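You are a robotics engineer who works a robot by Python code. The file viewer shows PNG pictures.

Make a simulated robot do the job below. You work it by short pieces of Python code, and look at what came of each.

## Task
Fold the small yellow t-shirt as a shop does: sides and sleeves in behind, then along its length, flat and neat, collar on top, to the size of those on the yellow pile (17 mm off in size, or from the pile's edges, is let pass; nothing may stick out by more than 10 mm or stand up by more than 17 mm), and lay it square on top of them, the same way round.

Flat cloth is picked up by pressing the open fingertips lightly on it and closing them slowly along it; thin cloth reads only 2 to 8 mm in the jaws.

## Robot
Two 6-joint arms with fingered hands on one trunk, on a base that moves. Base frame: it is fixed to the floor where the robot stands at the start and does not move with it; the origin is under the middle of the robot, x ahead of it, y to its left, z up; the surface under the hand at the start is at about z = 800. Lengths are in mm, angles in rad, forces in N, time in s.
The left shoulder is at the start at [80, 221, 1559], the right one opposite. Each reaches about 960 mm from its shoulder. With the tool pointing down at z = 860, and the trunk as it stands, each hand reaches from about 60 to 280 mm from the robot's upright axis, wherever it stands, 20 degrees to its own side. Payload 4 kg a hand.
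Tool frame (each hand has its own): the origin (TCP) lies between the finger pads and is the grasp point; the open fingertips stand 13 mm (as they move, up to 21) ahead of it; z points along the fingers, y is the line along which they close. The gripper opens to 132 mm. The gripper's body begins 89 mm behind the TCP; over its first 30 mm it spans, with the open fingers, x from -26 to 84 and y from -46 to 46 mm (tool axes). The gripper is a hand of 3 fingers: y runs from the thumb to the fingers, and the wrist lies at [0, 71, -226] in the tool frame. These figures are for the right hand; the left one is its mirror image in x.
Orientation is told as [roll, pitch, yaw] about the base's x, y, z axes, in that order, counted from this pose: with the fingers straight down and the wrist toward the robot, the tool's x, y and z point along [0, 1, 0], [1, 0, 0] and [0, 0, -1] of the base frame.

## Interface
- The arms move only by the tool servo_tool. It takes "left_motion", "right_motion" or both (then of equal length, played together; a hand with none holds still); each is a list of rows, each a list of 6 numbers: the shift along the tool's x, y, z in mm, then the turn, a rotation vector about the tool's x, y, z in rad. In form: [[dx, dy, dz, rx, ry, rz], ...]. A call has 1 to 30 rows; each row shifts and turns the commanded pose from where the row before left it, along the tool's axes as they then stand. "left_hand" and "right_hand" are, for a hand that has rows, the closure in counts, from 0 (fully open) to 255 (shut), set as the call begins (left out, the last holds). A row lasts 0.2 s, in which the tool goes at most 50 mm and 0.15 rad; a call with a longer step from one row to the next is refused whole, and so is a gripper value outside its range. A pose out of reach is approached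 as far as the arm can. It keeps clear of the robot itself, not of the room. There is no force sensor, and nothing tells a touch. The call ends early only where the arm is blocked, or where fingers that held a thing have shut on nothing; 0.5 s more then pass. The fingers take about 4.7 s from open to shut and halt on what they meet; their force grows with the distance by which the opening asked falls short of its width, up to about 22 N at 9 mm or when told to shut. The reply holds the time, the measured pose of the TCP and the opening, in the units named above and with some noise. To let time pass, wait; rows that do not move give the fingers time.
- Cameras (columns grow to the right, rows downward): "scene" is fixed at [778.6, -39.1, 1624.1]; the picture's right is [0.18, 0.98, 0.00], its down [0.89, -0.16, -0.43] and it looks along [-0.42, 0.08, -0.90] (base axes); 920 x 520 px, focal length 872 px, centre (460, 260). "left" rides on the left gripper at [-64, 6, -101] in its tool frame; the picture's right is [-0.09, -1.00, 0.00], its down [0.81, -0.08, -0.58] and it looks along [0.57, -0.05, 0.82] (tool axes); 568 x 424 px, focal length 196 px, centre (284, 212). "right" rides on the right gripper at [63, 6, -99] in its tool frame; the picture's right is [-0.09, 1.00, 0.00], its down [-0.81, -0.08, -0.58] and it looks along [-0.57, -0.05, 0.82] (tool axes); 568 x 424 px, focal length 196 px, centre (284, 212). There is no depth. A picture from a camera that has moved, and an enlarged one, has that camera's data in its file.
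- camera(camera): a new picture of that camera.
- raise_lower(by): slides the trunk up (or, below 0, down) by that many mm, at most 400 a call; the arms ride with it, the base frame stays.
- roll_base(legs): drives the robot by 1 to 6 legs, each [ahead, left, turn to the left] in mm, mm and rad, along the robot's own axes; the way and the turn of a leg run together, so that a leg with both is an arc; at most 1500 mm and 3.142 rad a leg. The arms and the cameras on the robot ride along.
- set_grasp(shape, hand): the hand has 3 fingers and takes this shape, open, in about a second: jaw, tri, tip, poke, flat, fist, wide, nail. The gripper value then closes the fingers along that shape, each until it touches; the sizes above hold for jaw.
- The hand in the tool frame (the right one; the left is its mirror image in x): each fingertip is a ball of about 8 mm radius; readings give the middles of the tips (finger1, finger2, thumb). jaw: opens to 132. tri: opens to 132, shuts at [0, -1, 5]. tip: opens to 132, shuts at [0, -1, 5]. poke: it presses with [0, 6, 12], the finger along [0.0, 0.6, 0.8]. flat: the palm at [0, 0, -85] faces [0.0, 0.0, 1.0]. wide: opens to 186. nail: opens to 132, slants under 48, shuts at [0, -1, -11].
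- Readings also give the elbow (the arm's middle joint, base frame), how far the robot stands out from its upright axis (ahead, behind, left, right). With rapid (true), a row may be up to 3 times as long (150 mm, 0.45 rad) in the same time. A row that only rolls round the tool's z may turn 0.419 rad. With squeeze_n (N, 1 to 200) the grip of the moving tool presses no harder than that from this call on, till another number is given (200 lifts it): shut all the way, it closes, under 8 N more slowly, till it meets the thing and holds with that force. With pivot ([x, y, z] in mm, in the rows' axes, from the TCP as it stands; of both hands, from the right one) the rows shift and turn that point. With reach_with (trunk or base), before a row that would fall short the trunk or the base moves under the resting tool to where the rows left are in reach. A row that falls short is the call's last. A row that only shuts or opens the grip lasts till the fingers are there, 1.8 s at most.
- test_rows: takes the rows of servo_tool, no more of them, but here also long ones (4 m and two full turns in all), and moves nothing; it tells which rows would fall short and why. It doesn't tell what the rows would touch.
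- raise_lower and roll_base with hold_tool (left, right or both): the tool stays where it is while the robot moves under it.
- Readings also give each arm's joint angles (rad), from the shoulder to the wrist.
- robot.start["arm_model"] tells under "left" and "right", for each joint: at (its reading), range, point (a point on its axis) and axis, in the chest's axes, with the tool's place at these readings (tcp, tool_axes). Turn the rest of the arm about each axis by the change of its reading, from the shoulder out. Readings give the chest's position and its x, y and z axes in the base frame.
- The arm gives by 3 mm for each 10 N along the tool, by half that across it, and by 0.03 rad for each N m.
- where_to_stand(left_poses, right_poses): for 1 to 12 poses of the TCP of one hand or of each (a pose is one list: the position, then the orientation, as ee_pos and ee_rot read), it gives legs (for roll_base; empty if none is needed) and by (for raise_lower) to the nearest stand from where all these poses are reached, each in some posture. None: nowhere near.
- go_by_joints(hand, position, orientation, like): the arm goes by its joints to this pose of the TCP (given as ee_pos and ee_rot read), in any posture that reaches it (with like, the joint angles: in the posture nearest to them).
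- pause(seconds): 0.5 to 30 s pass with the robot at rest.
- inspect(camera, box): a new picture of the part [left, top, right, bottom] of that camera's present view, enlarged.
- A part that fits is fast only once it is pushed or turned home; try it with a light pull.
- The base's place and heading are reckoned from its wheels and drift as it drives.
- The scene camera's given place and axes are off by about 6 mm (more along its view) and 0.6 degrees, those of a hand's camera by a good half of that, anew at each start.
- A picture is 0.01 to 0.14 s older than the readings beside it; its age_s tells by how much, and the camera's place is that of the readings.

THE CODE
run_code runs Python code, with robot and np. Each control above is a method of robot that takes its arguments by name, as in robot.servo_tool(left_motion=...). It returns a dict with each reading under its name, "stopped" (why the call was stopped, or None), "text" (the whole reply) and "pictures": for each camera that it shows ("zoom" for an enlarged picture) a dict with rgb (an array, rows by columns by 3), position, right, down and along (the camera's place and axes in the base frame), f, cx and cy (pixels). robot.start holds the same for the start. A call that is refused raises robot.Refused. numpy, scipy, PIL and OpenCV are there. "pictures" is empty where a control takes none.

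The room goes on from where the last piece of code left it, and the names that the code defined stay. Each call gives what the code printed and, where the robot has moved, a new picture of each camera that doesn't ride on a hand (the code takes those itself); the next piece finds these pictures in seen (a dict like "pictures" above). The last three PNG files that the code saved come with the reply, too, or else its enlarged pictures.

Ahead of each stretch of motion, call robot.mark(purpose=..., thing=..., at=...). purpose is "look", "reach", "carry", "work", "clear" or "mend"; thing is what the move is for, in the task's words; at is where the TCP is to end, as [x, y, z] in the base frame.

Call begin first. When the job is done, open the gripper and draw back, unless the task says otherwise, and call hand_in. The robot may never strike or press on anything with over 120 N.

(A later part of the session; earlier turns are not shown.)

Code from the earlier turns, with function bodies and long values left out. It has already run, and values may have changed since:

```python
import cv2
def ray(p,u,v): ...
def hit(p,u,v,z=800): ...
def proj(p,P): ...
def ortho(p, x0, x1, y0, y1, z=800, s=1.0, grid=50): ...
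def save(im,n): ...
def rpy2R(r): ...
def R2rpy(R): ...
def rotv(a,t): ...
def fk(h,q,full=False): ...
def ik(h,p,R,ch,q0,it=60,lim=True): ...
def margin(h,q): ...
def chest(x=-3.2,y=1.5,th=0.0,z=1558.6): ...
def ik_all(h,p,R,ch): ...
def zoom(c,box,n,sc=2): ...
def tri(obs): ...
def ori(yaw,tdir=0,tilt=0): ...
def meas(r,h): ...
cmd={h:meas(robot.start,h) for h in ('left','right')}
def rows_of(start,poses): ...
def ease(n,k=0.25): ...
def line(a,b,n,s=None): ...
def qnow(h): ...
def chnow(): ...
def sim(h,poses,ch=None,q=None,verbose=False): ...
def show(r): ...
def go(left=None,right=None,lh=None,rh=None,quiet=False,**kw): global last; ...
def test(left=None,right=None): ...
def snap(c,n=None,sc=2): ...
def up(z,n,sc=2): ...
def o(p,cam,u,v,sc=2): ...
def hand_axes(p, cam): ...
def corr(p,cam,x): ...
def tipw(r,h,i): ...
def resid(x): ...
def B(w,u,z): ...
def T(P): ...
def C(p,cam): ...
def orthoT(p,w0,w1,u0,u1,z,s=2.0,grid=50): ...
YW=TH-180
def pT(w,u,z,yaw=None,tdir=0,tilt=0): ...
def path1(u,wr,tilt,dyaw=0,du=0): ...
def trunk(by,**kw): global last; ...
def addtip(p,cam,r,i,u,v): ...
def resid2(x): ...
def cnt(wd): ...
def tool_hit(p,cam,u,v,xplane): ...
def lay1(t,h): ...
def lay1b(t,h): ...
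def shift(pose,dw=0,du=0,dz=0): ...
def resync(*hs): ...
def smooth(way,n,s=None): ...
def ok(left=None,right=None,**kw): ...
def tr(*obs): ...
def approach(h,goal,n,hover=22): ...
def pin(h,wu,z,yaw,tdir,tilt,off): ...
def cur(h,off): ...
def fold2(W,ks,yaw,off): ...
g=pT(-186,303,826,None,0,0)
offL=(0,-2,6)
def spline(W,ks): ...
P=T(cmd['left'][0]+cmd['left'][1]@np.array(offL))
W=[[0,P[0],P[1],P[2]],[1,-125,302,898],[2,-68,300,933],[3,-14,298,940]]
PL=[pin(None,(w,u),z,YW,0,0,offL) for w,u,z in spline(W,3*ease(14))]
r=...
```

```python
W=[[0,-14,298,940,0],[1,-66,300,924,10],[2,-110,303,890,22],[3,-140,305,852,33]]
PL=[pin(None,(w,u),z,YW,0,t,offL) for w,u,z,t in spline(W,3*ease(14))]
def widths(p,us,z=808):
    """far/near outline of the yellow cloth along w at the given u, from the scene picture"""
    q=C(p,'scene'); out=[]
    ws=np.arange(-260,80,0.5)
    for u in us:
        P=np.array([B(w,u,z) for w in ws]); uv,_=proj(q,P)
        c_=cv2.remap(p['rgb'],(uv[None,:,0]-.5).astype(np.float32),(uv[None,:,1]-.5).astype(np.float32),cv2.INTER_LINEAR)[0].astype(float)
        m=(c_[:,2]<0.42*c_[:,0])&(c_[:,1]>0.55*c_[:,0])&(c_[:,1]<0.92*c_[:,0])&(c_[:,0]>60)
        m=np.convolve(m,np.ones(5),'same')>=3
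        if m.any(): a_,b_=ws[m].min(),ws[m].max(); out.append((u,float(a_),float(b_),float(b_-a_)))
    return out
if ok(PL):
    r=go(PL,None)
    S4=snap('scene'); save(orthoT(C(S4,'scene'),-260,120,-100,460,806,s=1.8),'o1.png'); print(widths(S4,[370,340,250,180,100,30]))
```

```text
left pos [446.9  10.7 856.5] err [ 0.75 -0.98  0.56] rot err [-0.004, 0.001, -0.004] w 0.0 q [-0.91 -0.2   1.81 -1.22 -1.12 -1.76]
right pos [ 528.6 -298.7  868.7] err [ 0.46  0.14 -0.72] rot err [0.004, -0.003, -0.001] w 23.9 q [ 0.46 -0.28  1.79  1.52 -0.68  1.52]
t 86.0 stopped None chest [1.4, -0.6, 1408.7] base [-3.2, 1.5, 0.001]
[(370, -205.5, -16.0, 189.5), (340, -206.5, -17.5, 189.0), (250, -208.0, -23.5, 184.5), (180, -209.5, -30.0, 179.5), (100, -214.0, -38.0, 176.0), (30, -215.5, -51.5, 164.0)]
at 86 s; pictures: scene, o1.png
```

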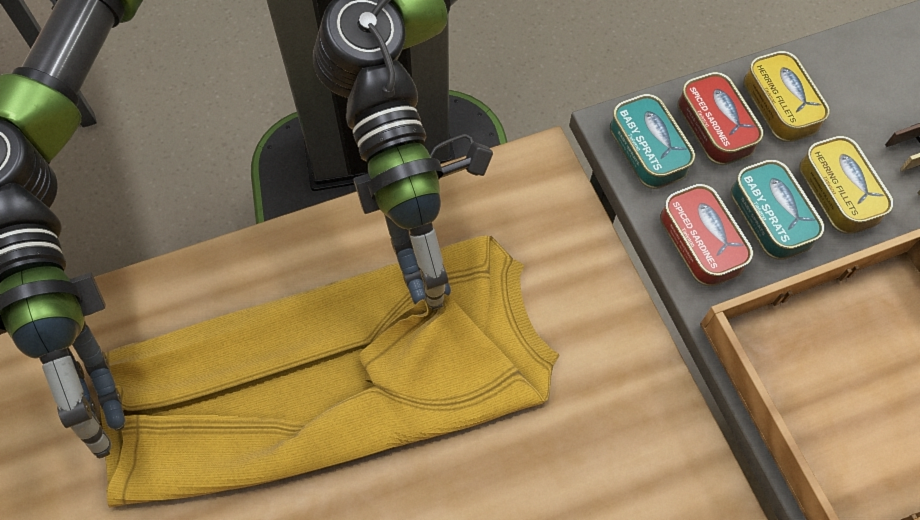

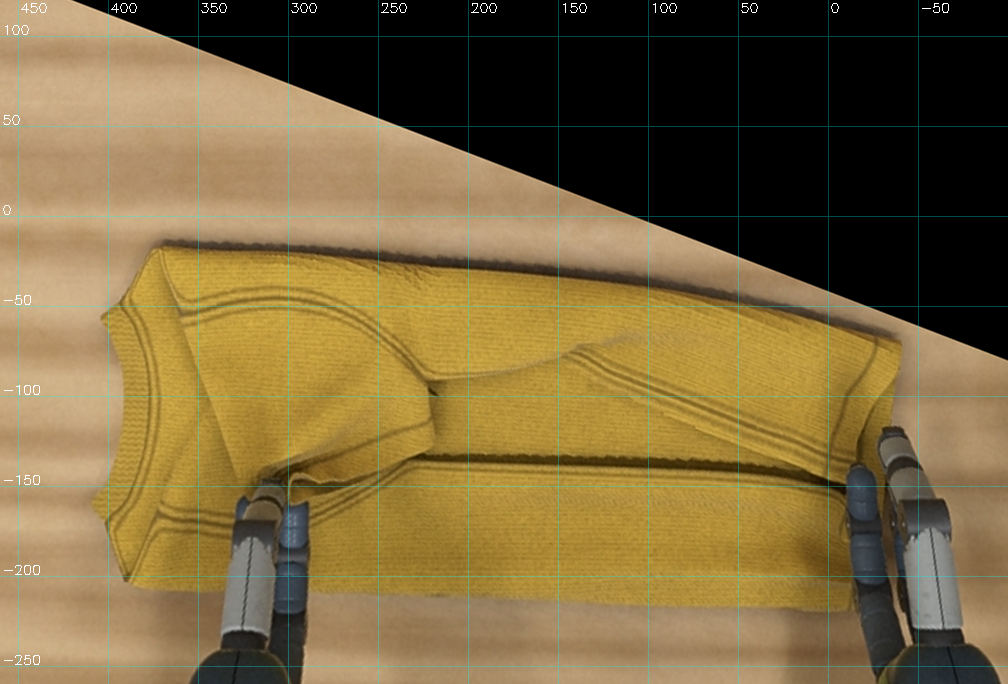

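```python
PL=line(cmd['left'],pin(None,(-170,312),838,YW,0,40,offL),7)
if ok(PL):
    r=go(PL,None)
    S4=snap('scene'); save(orthoT(C(S4,'scene'),-260,40,-70,430,806,s=2.4),'o1.png'); print(widths(S4,[370,340,250,180,100,30]))
    Ze=zoom('scene',[90,300,440,520],'z1.png',1.5)
```

```text
left pos [415.2  12.8 842.2] err [ 0.25 -0.38  0.89] rot err [-0.001, 0.003, 0.001] w 0.0 q [-1.05 -0.26  1.75 -1.41 -1.22 -1.55]
right pos [ 528.6 -298.6  868.7] err [ 0.46  0.24 -0.72] rot err [0.004, -0.003, -0.001] w 23.9 q [ 0.46 -0.28  1.79  1.52 -0.68  1.52]
t 88.5 stopped None chest [1.3, -0.5, 1408.7] base [-3.2, 1.5, 0.001]
[(370, -205.5, -25.0, 180.5), (340, -206.5, -28.0, 178.5), (250, -208.0, -38.0, 170.0), (180, -209.5, -43.5, 166.0), (100, -214.0, -52.5, 161.5), (30, -215.5, -62.0, 153.5)]
at 89 s; pictures: scene, o1.png, z1.png
```

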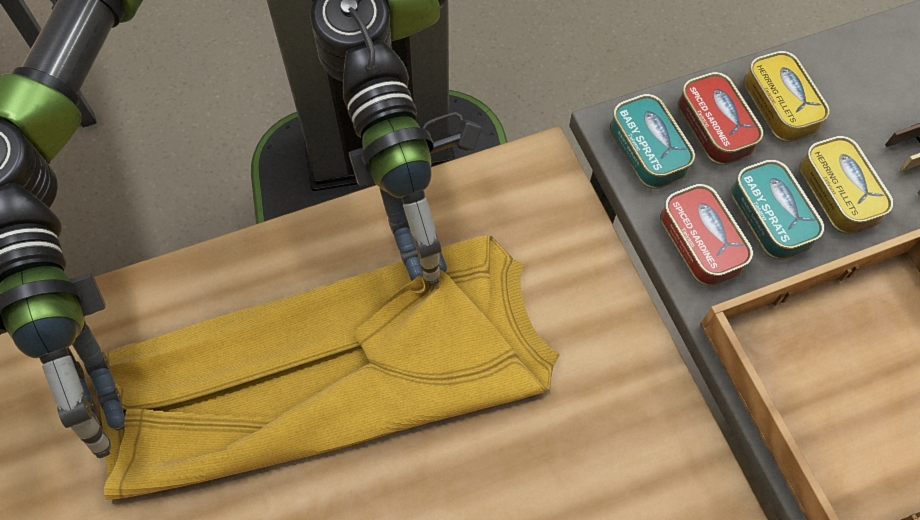

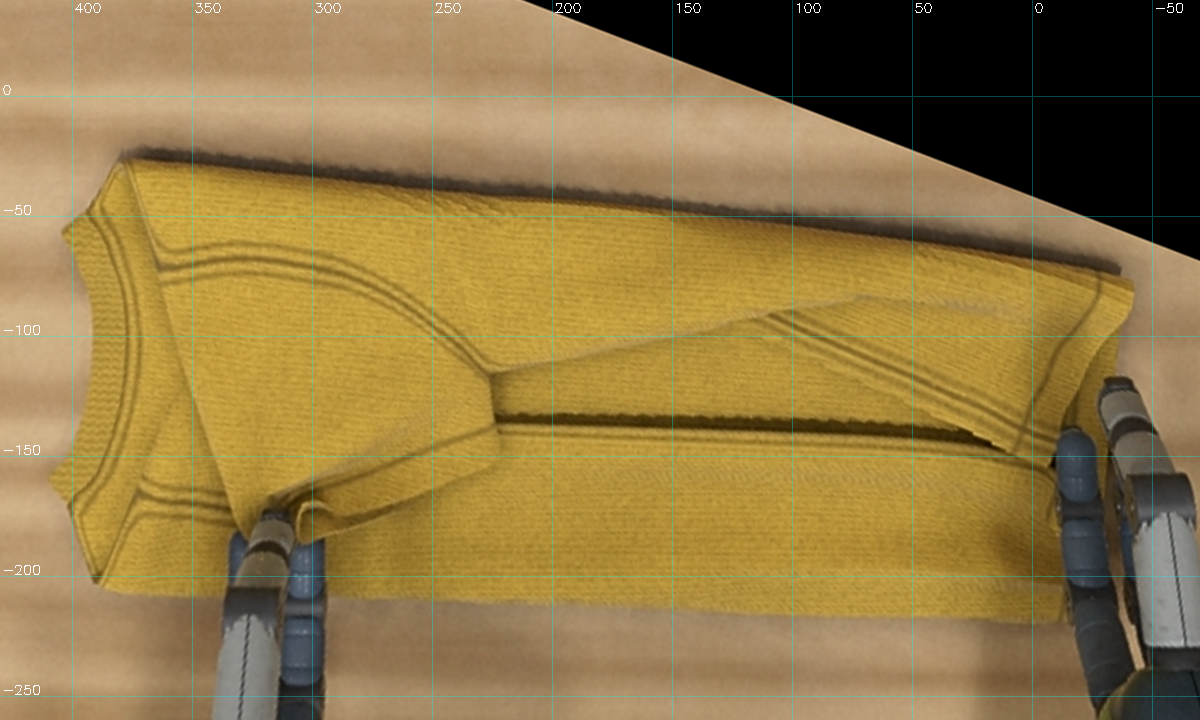

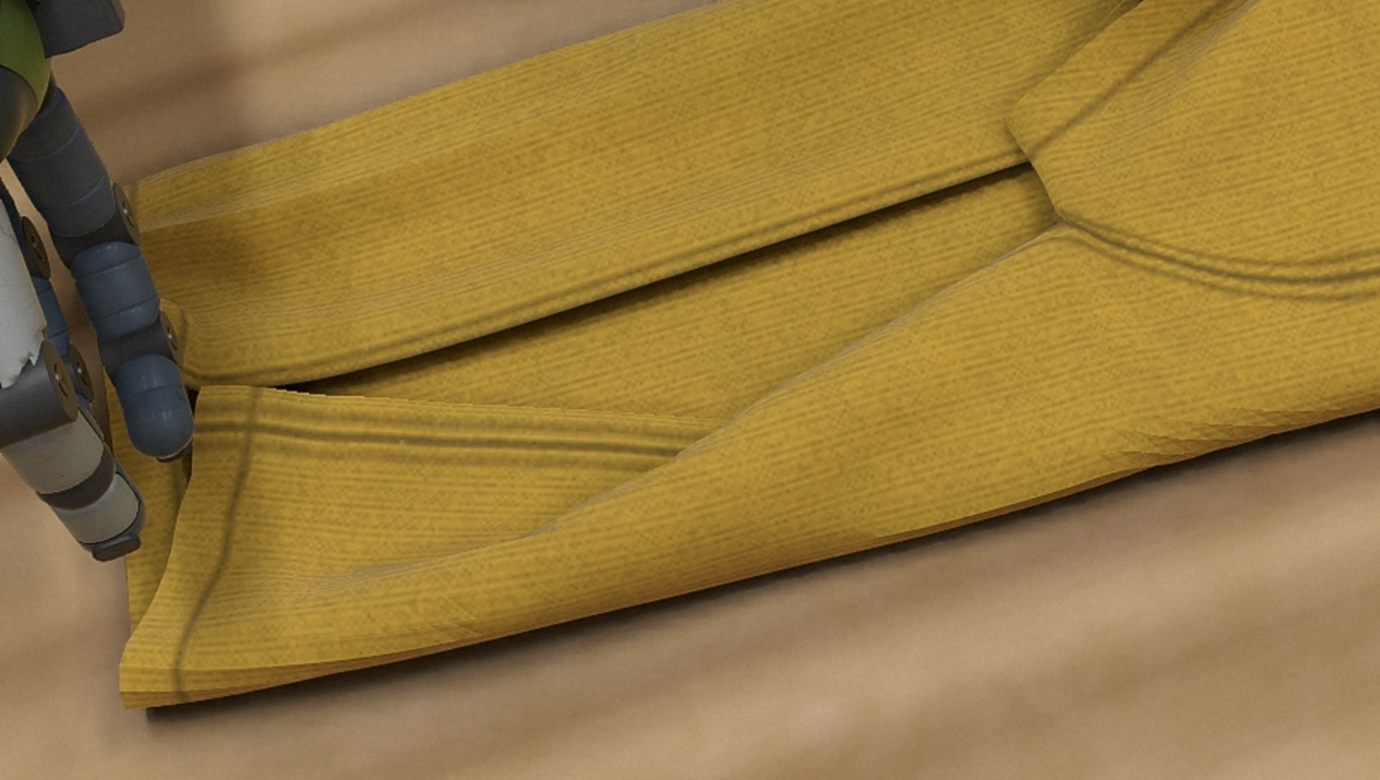

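```python
za=zoom('right',[270,130,520,300],'z1.png'); zb=zoom('right',[285,135,405,225],'z2.png'); Zg=zoom('scene',[80,380,220,510],'z3.png',1.3)
```

```text
at 89 s; pictures: z1.png, z2.png, z3.png
```

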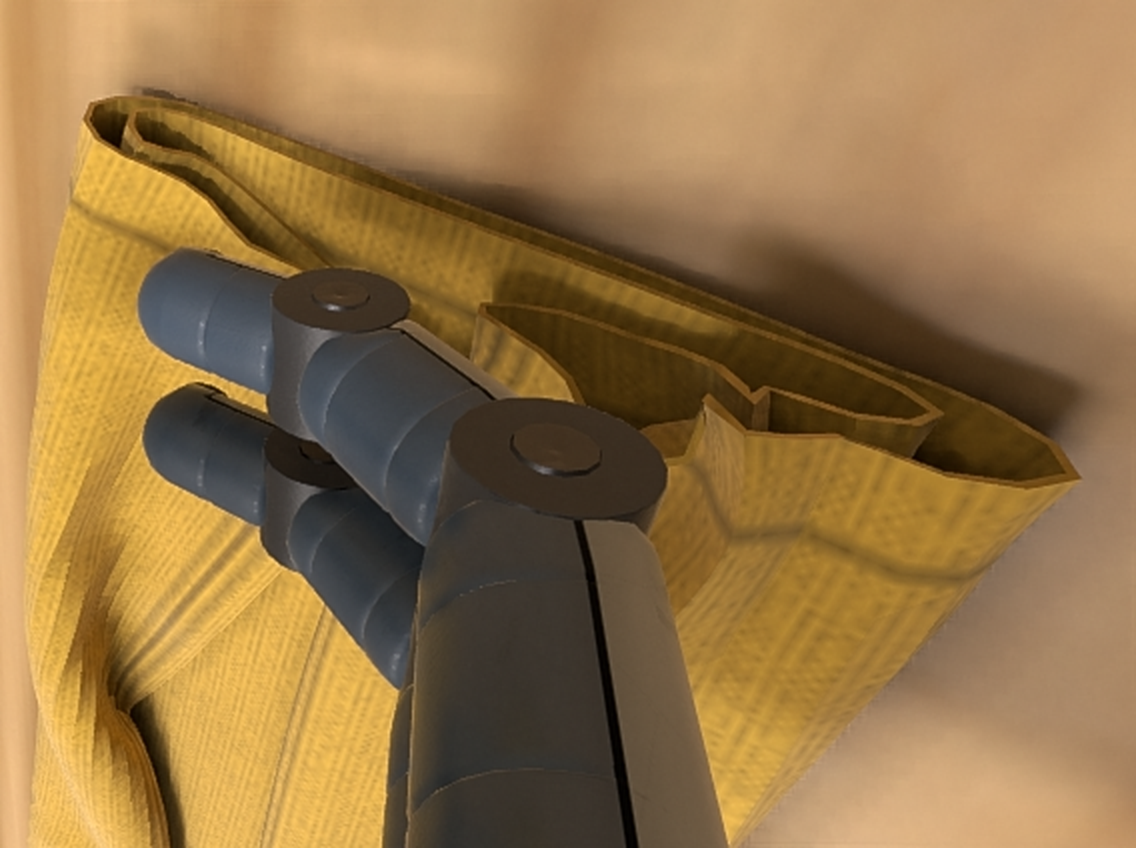

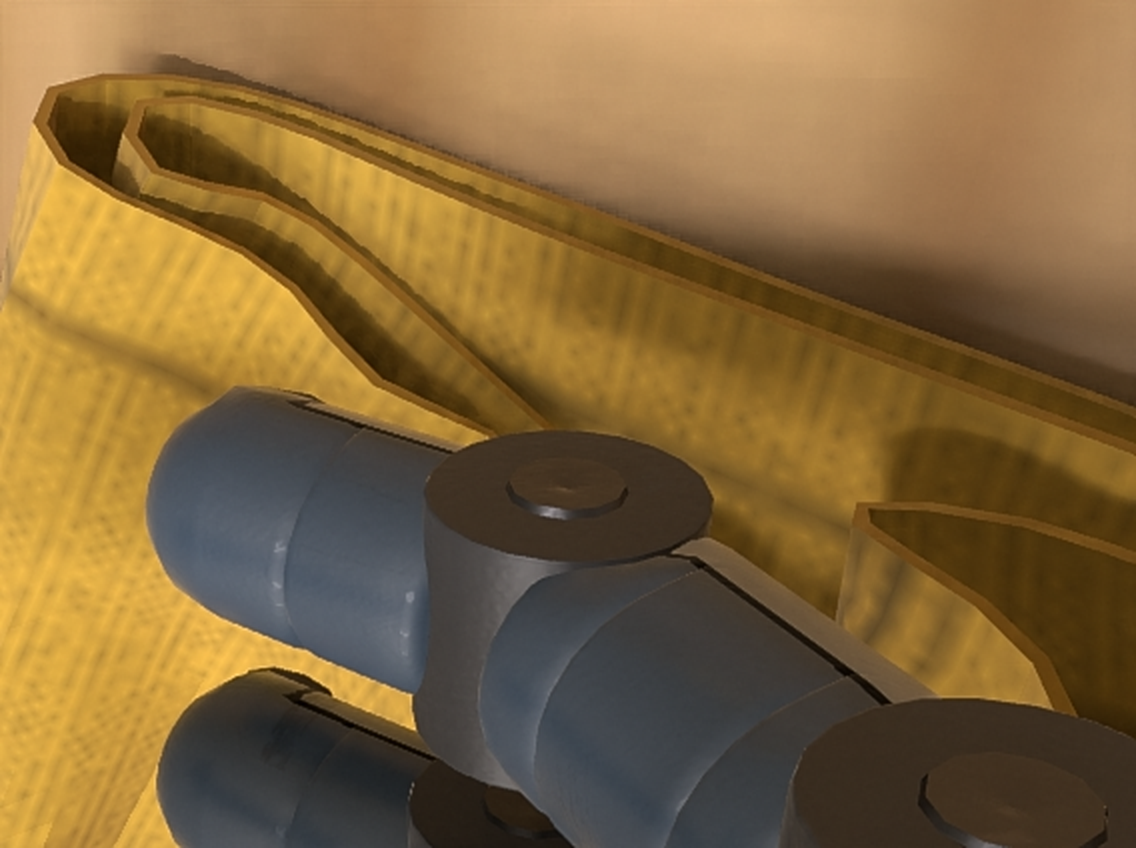

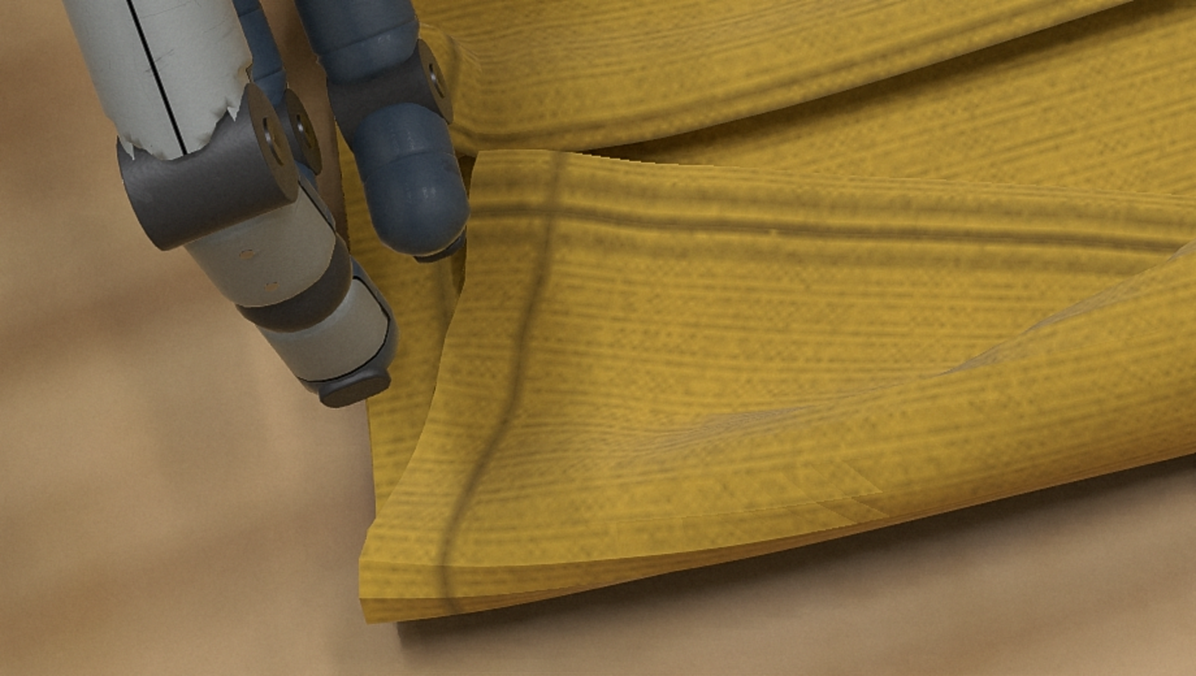

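```python
robot.mark(purpose='mend',thing='yellow t-shirt, second side, take out the pleat',at=[float(v) for v in B(-15,294,945)])
W=[[0,-170,312,838,40],[1,-128,306,890,26],[2,-72,300,928,12],[3,-12,294,940,0]]
PL=[pin(None,(w,u),z,YW,0,max(t,0),offL) for w,u,z,t in spline(W,3*ease(14))]
if ok(PL):
    r=go(PL,None)
    za=zoom('right',[230,170,400,330],'z1.png'); Zg=zoom('scene',[80,330,420,520],'z2.png',1.5)
    S4=snap('scene'); save(orthoT(C(S4,'scene'),-260,40,-70,430,806,s=2.4),'o1.png')
```

```text
left pos [577.9  24.1 946.2] err [0.93 0.05 0.2 ] rot err [0.004, 0.003, -0.0] w 0.0 q [-0.46  0.31  1.7  -0.4  -1.43 -2.57]
right pos [ 528.6 -298.9  868.6] err [ 0.46 -0.06 -0.82] rot err [0.004, -0.003, -0.001] w 23.9 q [ 0.46 -0.29  1.79  1.52 -0.68  1.52]
t 92.3 stopped None chest [2.5, -0.9, 1408.7] base [-3.2, 1.5, 0.001]
at 92 s; pictures: scene, z1.png, z2.png, o1.png
```

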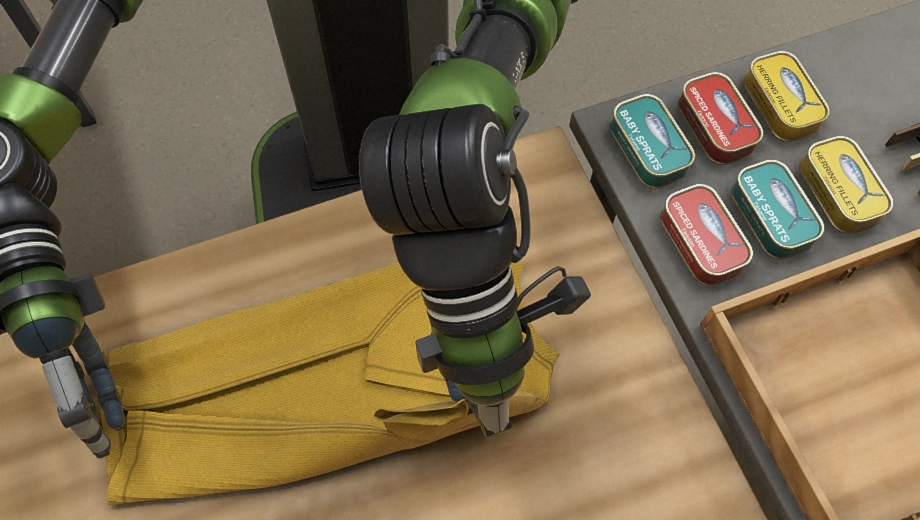

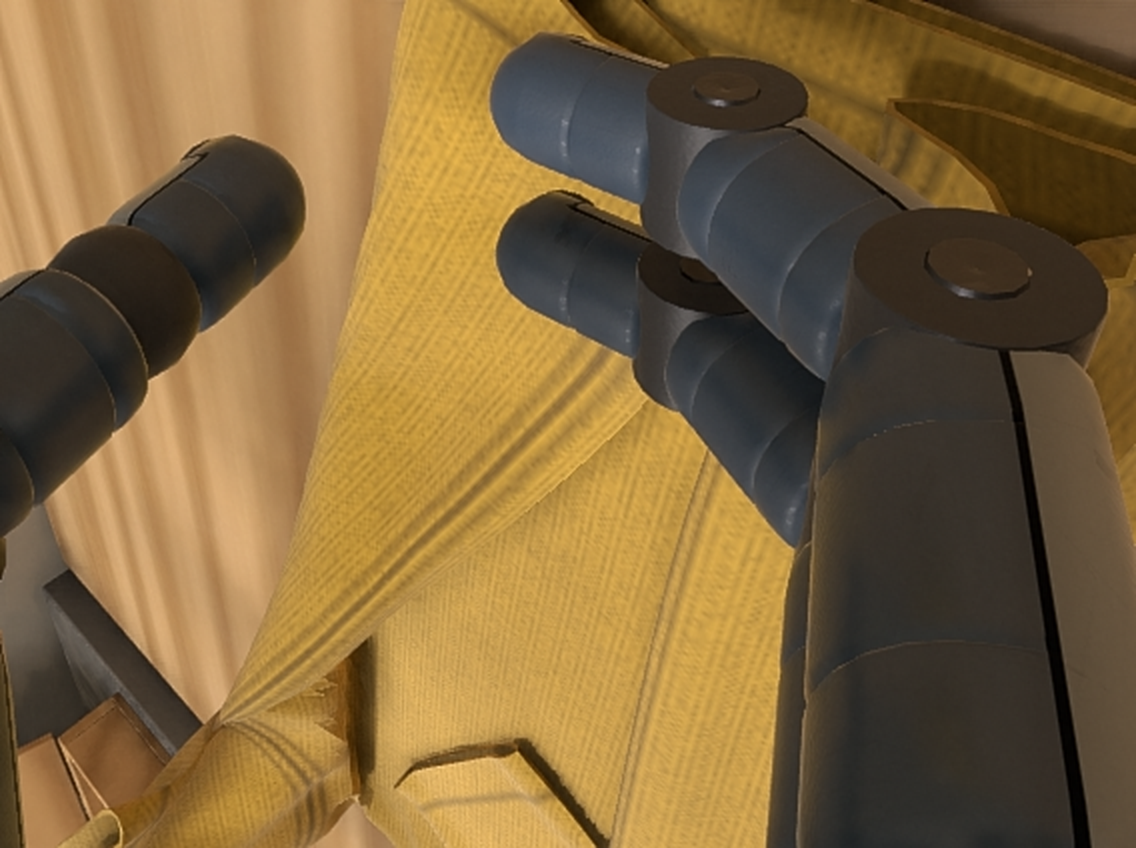

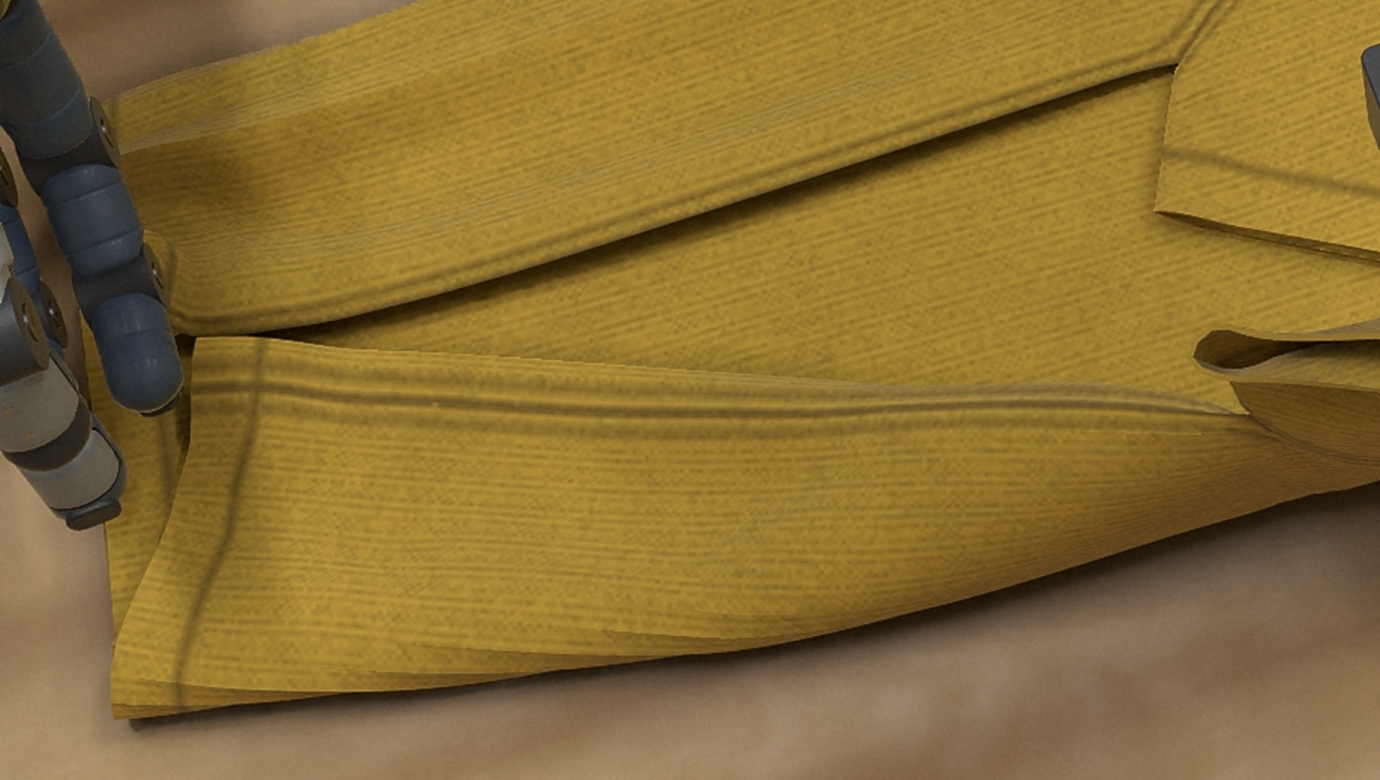

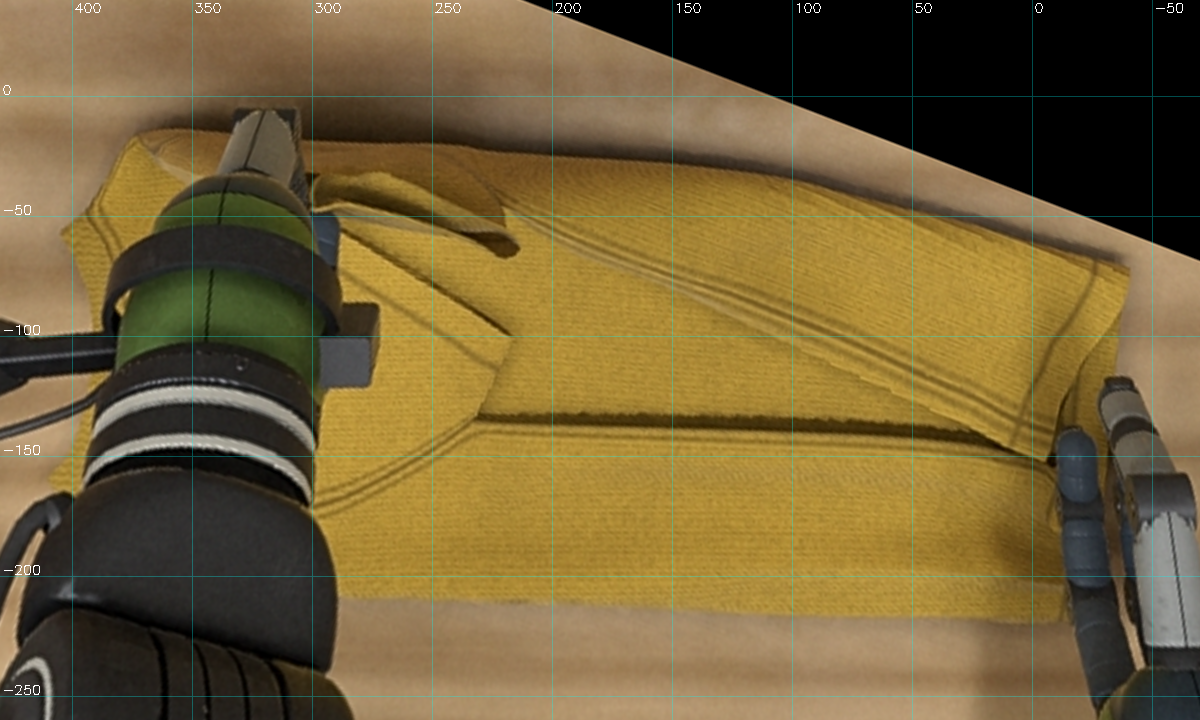

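```python
def curve3d(pa,ca,ptsa,sca,pb,cb,ptsb,scb,zs=np.arange(798,900,0.25)):
    qa,qb=C(pa,ca),C(pb,cb); Bp=np.array(ptsb,float)/scb
    dense=np.concatenate([np.linspace(Bp[i],Bp[i+1],100) for i in range(len(Bp)-1)])
    for u,v in ptsa:
        P=np.array([hit(qa,u/sca,v/sca,z) for z in zs]); uv,_=proj(qb,P)
        d=np.linalg.norm(uv[:,None]-dense[None],axis=2).min(1); i=d.argmin()
        print(T(P[i]).round(1),round(d[i],1))
curve3d(Zg,'scene',[(300,392),(370,398),(430,405),(520,408),(600,410),(700,412),(800,412),(1000,403),(1150,405),(1240,413)],1.5,za,'right',[(640,300),(600,345),(550,400),(480,470),(400,560),(330,630),(260,690),(222,718)],2)
print()
curve3d(Zg,'scene',[(330,346),(450,357),(550,364),(650,370),(750,377),(850,383)],1.5,za,'right',[(690,360),(645,402),(560,478),(460,555),(375,632),(330,668)],2)
print()
curve3d(Zg,'scene',[(330,322),(450,295),(650,230),(850,162),(1100,85)],1.5,za,'right',[(722,420),(706,455),(675,550),(645,680),(620,815)],2)
```

```text
[-124.5   18.5  822.5] 10.1
[-120.5   31.4  813.8] 0.1
[-114.4   43.7  812.2] 0.1
[-105.3   63.5  815. ] 0.2
[-96.5  81.5 820. ] 0.1
[-86.3 103.4 824.8] 0.3
[-76.6 125.3 829.5] 0.1
[-55.1 169.4 853.2] 0.2
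[-38.7 200.3 868. ] 2.0
[-31.1 218.1 864. ] 5.1

[-133.6   26.9  820.2] 11.3
[-126.2   49.6  806.2] 0.0
[-115.5   71.4  808. ] 0.1
[-104.2   93.6  812.2] 0.1
[-91.6 115.8 820.2] 0.1
[-80.4 137.4 825. ] 0.1

[-138.3   28.7  822.5] 28.8
[-138.7   54.2  812. ] 0.1
[-136.5  102.6  814. ] 0.2
[-136.   151.6  813.5] 0.3
[-136.2  213.7  805.5] 10.2
at 92 s; pictures: none, as the robot has not moved
```

```python
def fing(w,u,z,op,tilt=40,yaw=None):  # pose from the middle of the two fingertip balls
    return pin(None,(w,u),z,YW+4 if yaw is None else yaw,0,tilt,(0,op/2+8,5))
P=T(cmd['right'][0]+cmd['right'][1]@np.array([0,31,5])); print(P)
W=[[0,P[0],P[1],P[2],45],[2,-128,80,850,42],[3.5,-112,140,836,40],[4.3,-88,152,820,40],[5.2,-59,151,817,40]]
from scipy.interpolate import PchipInterpolator
def pch(W,ks): W=np.array(W,float); return PchipInterpolator(W[:,0],W[:,1:])(ks)
PR=[fing(w,u,z,46,t) for w,u,z,t in pch(W,5.2*ease(16))]
print(sim('right',PR))
robot.mark(purpose='mend',thing='yellow t-shirt, edge of the second side',at=[float(v) for v in PR[-1][0]])
if ok(None,PR):
    r=go(None,PR,rh=cnt(46))
    za=zoom('right',[170,100,400,272],'z1.png'); Zg=zoom('scene',[160,330,420,500],'z2.png',1.3)
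```

```text
[-137.57  -17.3   844.02]
(array([-0.2 , -0.18,  1.68,  0.18, -0.11,  2.92]), {'margin': np.float64(0.03), 'step': np.float64(0.27), 'bad': []})
left pos [577.8  24.4 946.1] err [0.83 0.35 0.1 ] rot err [0.004, 0.003, -0.0] w 0.0 q [-0.46  0.3   1.7  -0.4  -1.43 -2.57]
right pos [ 578.2 -118.3  840.5] err [ 0.43  0.61 -0.21] rot err [0.004, -0.001, 0.0] w 45.5 q [-0.2  -0.18  1.67  0.22 -0.09  2.87]
t 96.0 stopped None chest [2.8, -0.6, 1408.7] base [-3.2, 1.5, 0.001]
at 96 s; pictures: scene, z1.png, z2.png
```

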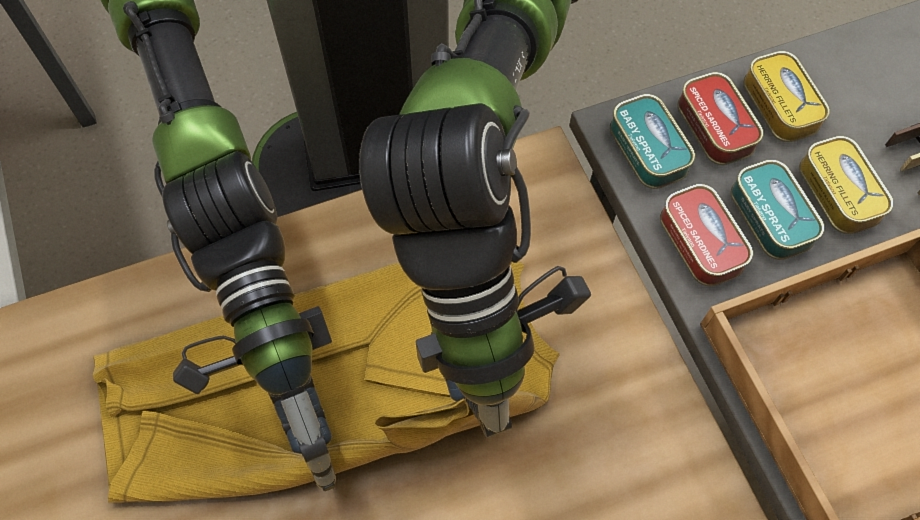

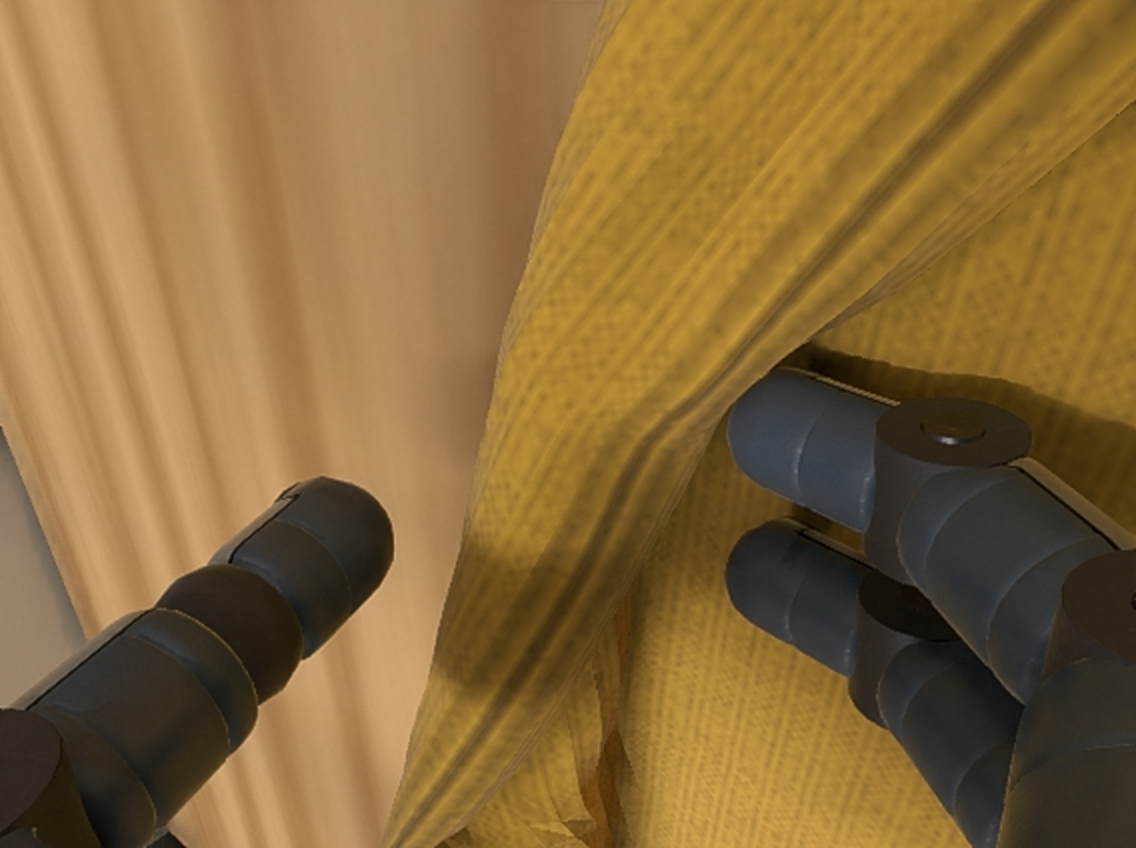

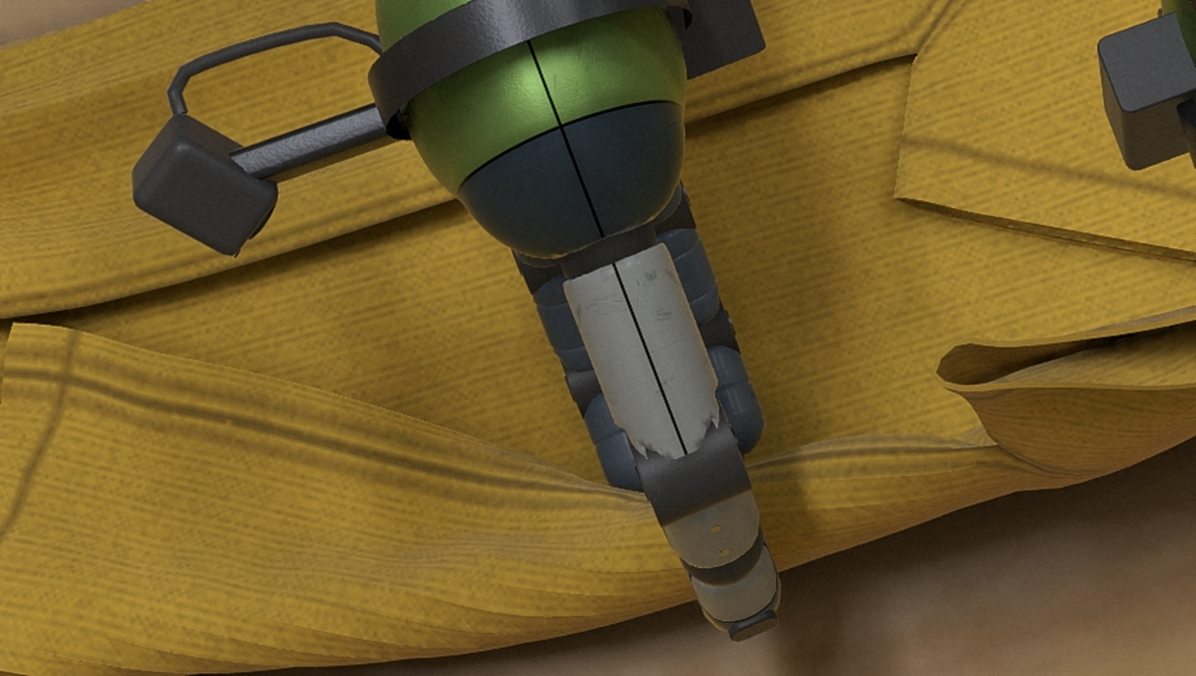

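```python
PL=line(cmd['left'],pin(None,(6,298),950,YW,0,0,offL),5)
PR=line(cmd['right'],fing(-62,166,816,46,38,YW+10),5)
print(sim('right',PR))
if ok(PL,PR):
    r=go(PL,PR)
    za=zoom('right',[170,100,400,272],'z1.png'); Zg=zoom('scene',[80,330,420,520],'z2.png',1.5)
```

```text
(array([-0.24, -0.17,  1.69,  0.32, -0.17,  2.71]), {'margin': np.float64(0.13), 'step': np.float64(0.06), 'bad': []})
left pos [594.8  31.  956. ] err [ 0.82 -0.17  0.  ] rot err [0.004, 0.003, -0.0] w 0.0 q [-0.43  0.35  1.67 -0.38 -1.43 -2.6 ]
right pos [ 572.3 -101.   838.7] err [ 0.21  0.42 -0.04] rot err [0.009, -0.003, -0.0] w 45.5 q [-0.24 -0.18  1.69  0.37 -0.15  2.66]
t 97.9 stopped None chest [2.9, -0.6, 1408.7] base [-3.2, 1.5, 0.001]
at 98 s; pictures: scene, z1.png, z2.png
```

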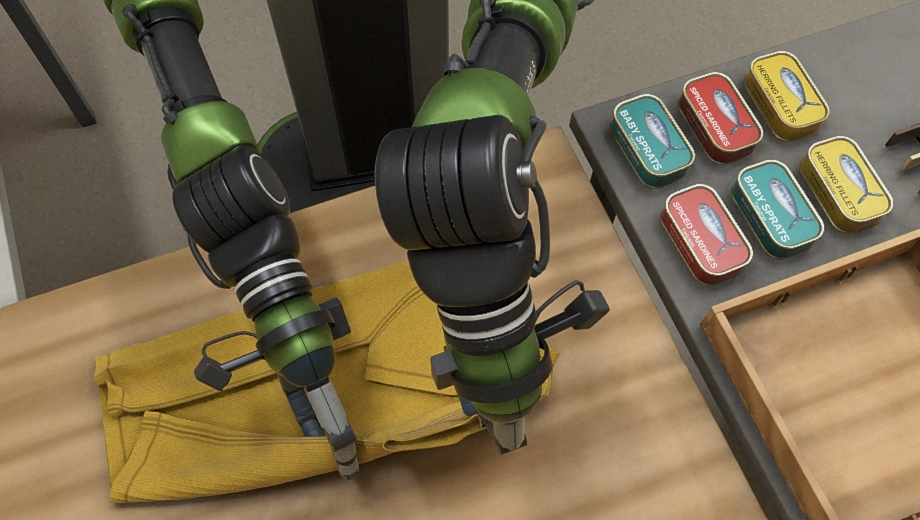

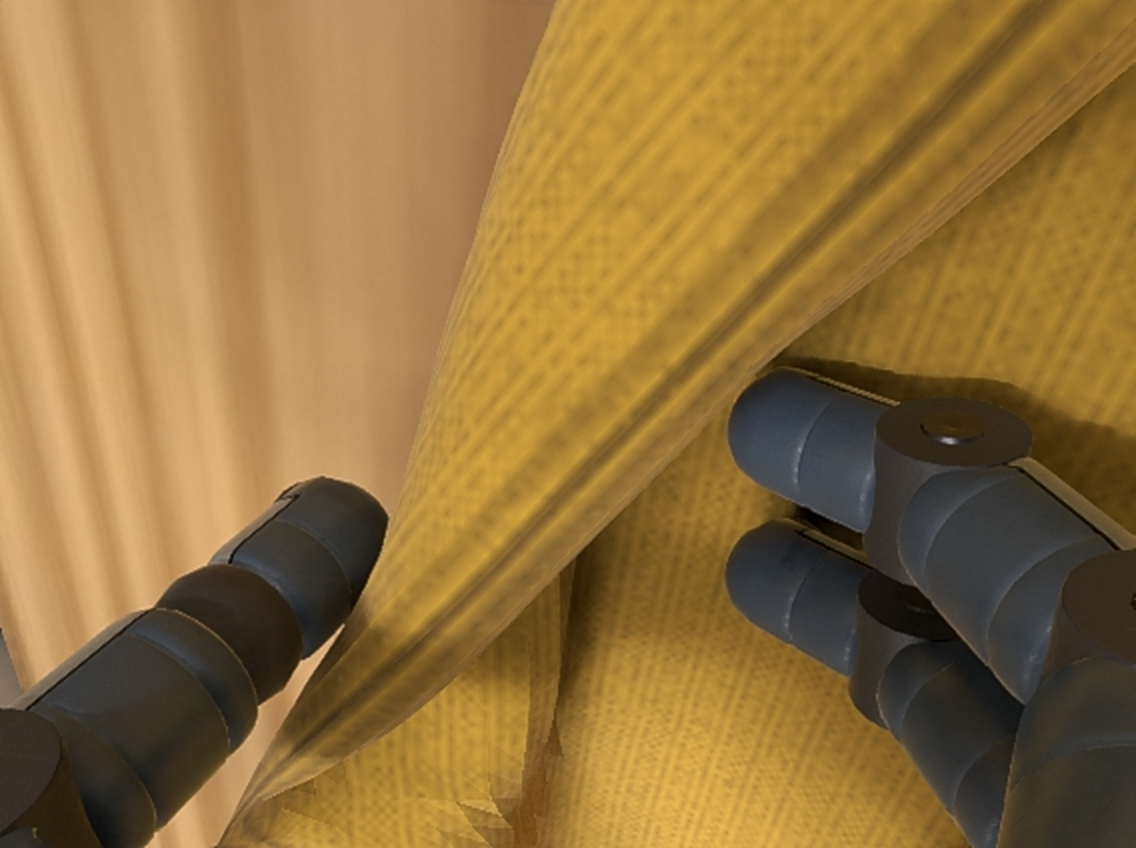

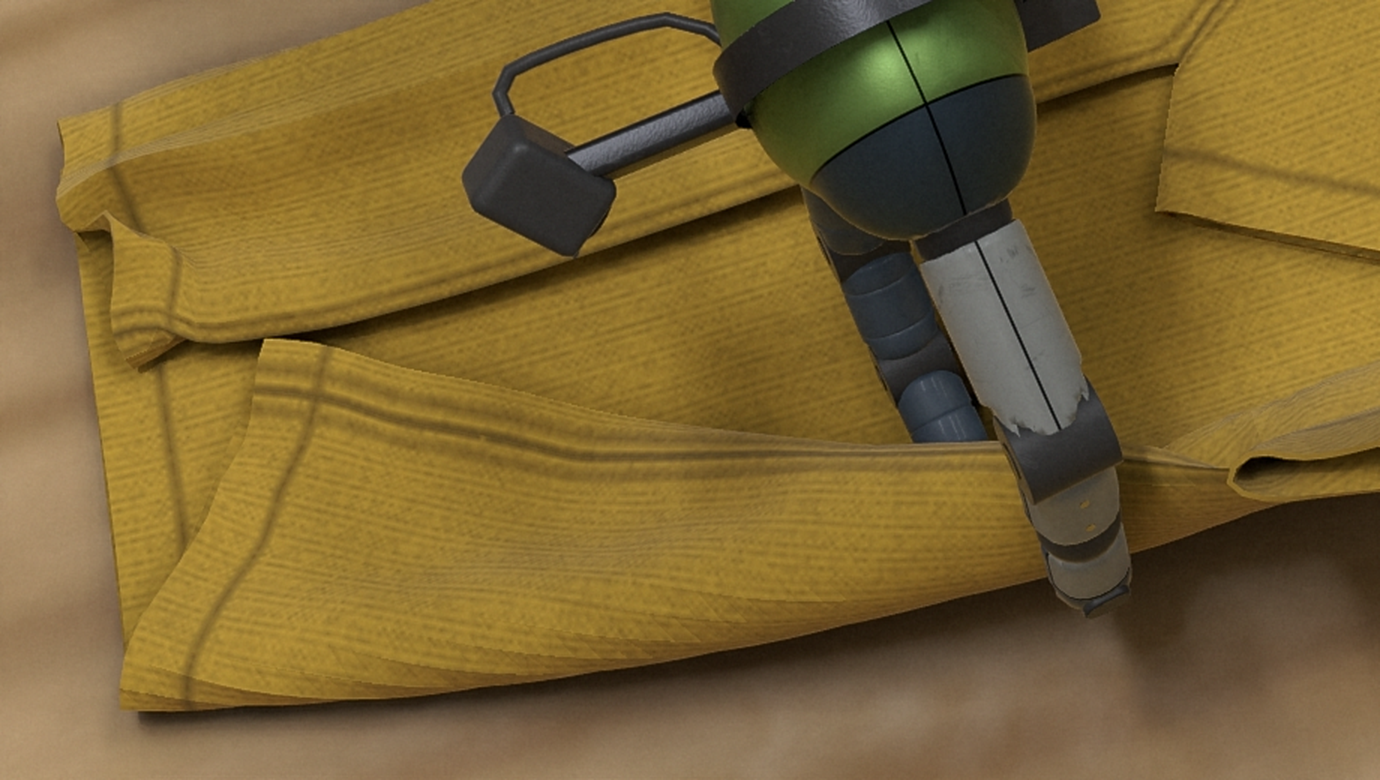

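```python
curve3d(Zg,'scene',[(700,428),(780,436),(850,442),(920,443),(990,442)],1.5,za,'right',[(1136,65),(1000,170),(880,275),(770,365),(690,440),(590,540),(480,650),(380,735)],2)
q=C(Zg,'scene')
for nm,(u,v,z) in dict(corner=(263,340,812),e1=(330,345,810),e2=(450,378,810),e3=(600,413,815),seam0=(255,392,816),hem1=(205,525,815),crease=(122,700,812),f1=(140,368,815)).items(): print(nm,T(hit(q,u/1.5,v/1.5,z)).round(0))
```

```text
[-81.5 102.9 828.5] 44.5
[-76.3 118.3 818.5] 0.3
[-66.5 133.7 827.2] 0.2
[-57.3 149.3 838.5] 0.0
[-49.5 164.4 846.8] 0.1
corner [-144.   11.  812.]
e1 [-138.   25.  810.]
e2 [-120.   49.  810.]
e3 [-98.  81. 815.]
seam0 [-131.    7.  816.]
hem1 [-105.  -10.  815.]
crease [-73. -37. 812.]
f1 [-146.  -17.  815.]
at 98 s; pictures: none, as the robot has not moved
```

```python
W=[[0,-62,166,816,10],[1,-43,163,816,10],[2.5,-49,132,817,8],[4,-66,95,820,6],[5.3,-82,62,823,4]]
PR=[fing(w,u,z,46,38,YW+dy) for w,u,z,dy in pch(W,5.3*ease(14,0.15))]
print(sim('right',PR))
if ok(None,PR):
    r=go(None,PR)
    za=zoom('right',[170,100,400,272],'z1.png'); Zg=zoom('scene',[80,330,420,520],'z2.png',1.5)
```

```text
(array([ 0.09, -0.2 ,  1.73,  1.05, -0.36,  2.01]), {'margin': np.float64(0.3), 'step': np.float64(0.1), 'bad': []})
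left pos [594.5  31.2 955.9] err [ 0.52  0.03 -0.1 ] rot err [0.004, 0.003, -0.0] w 0.0 q [-0.43  0.35  1.67 -0.38 -1.43 -2.6 ]
right pos [ 572.4 -210.3  845.6] err [ 0.7   0.13 -0.38] rot err [0.009, -0.004, 0.003] w 45.5 q [ 0.1  -0.2   1.73  1.11 -0.36  1.96]
t 101.2 stopped None chest [2.8, -0.8, 1408.7] base [-3.2, 1.5, 0.001]
at 101 s; pictures: scene, z1.png, z2.png
```

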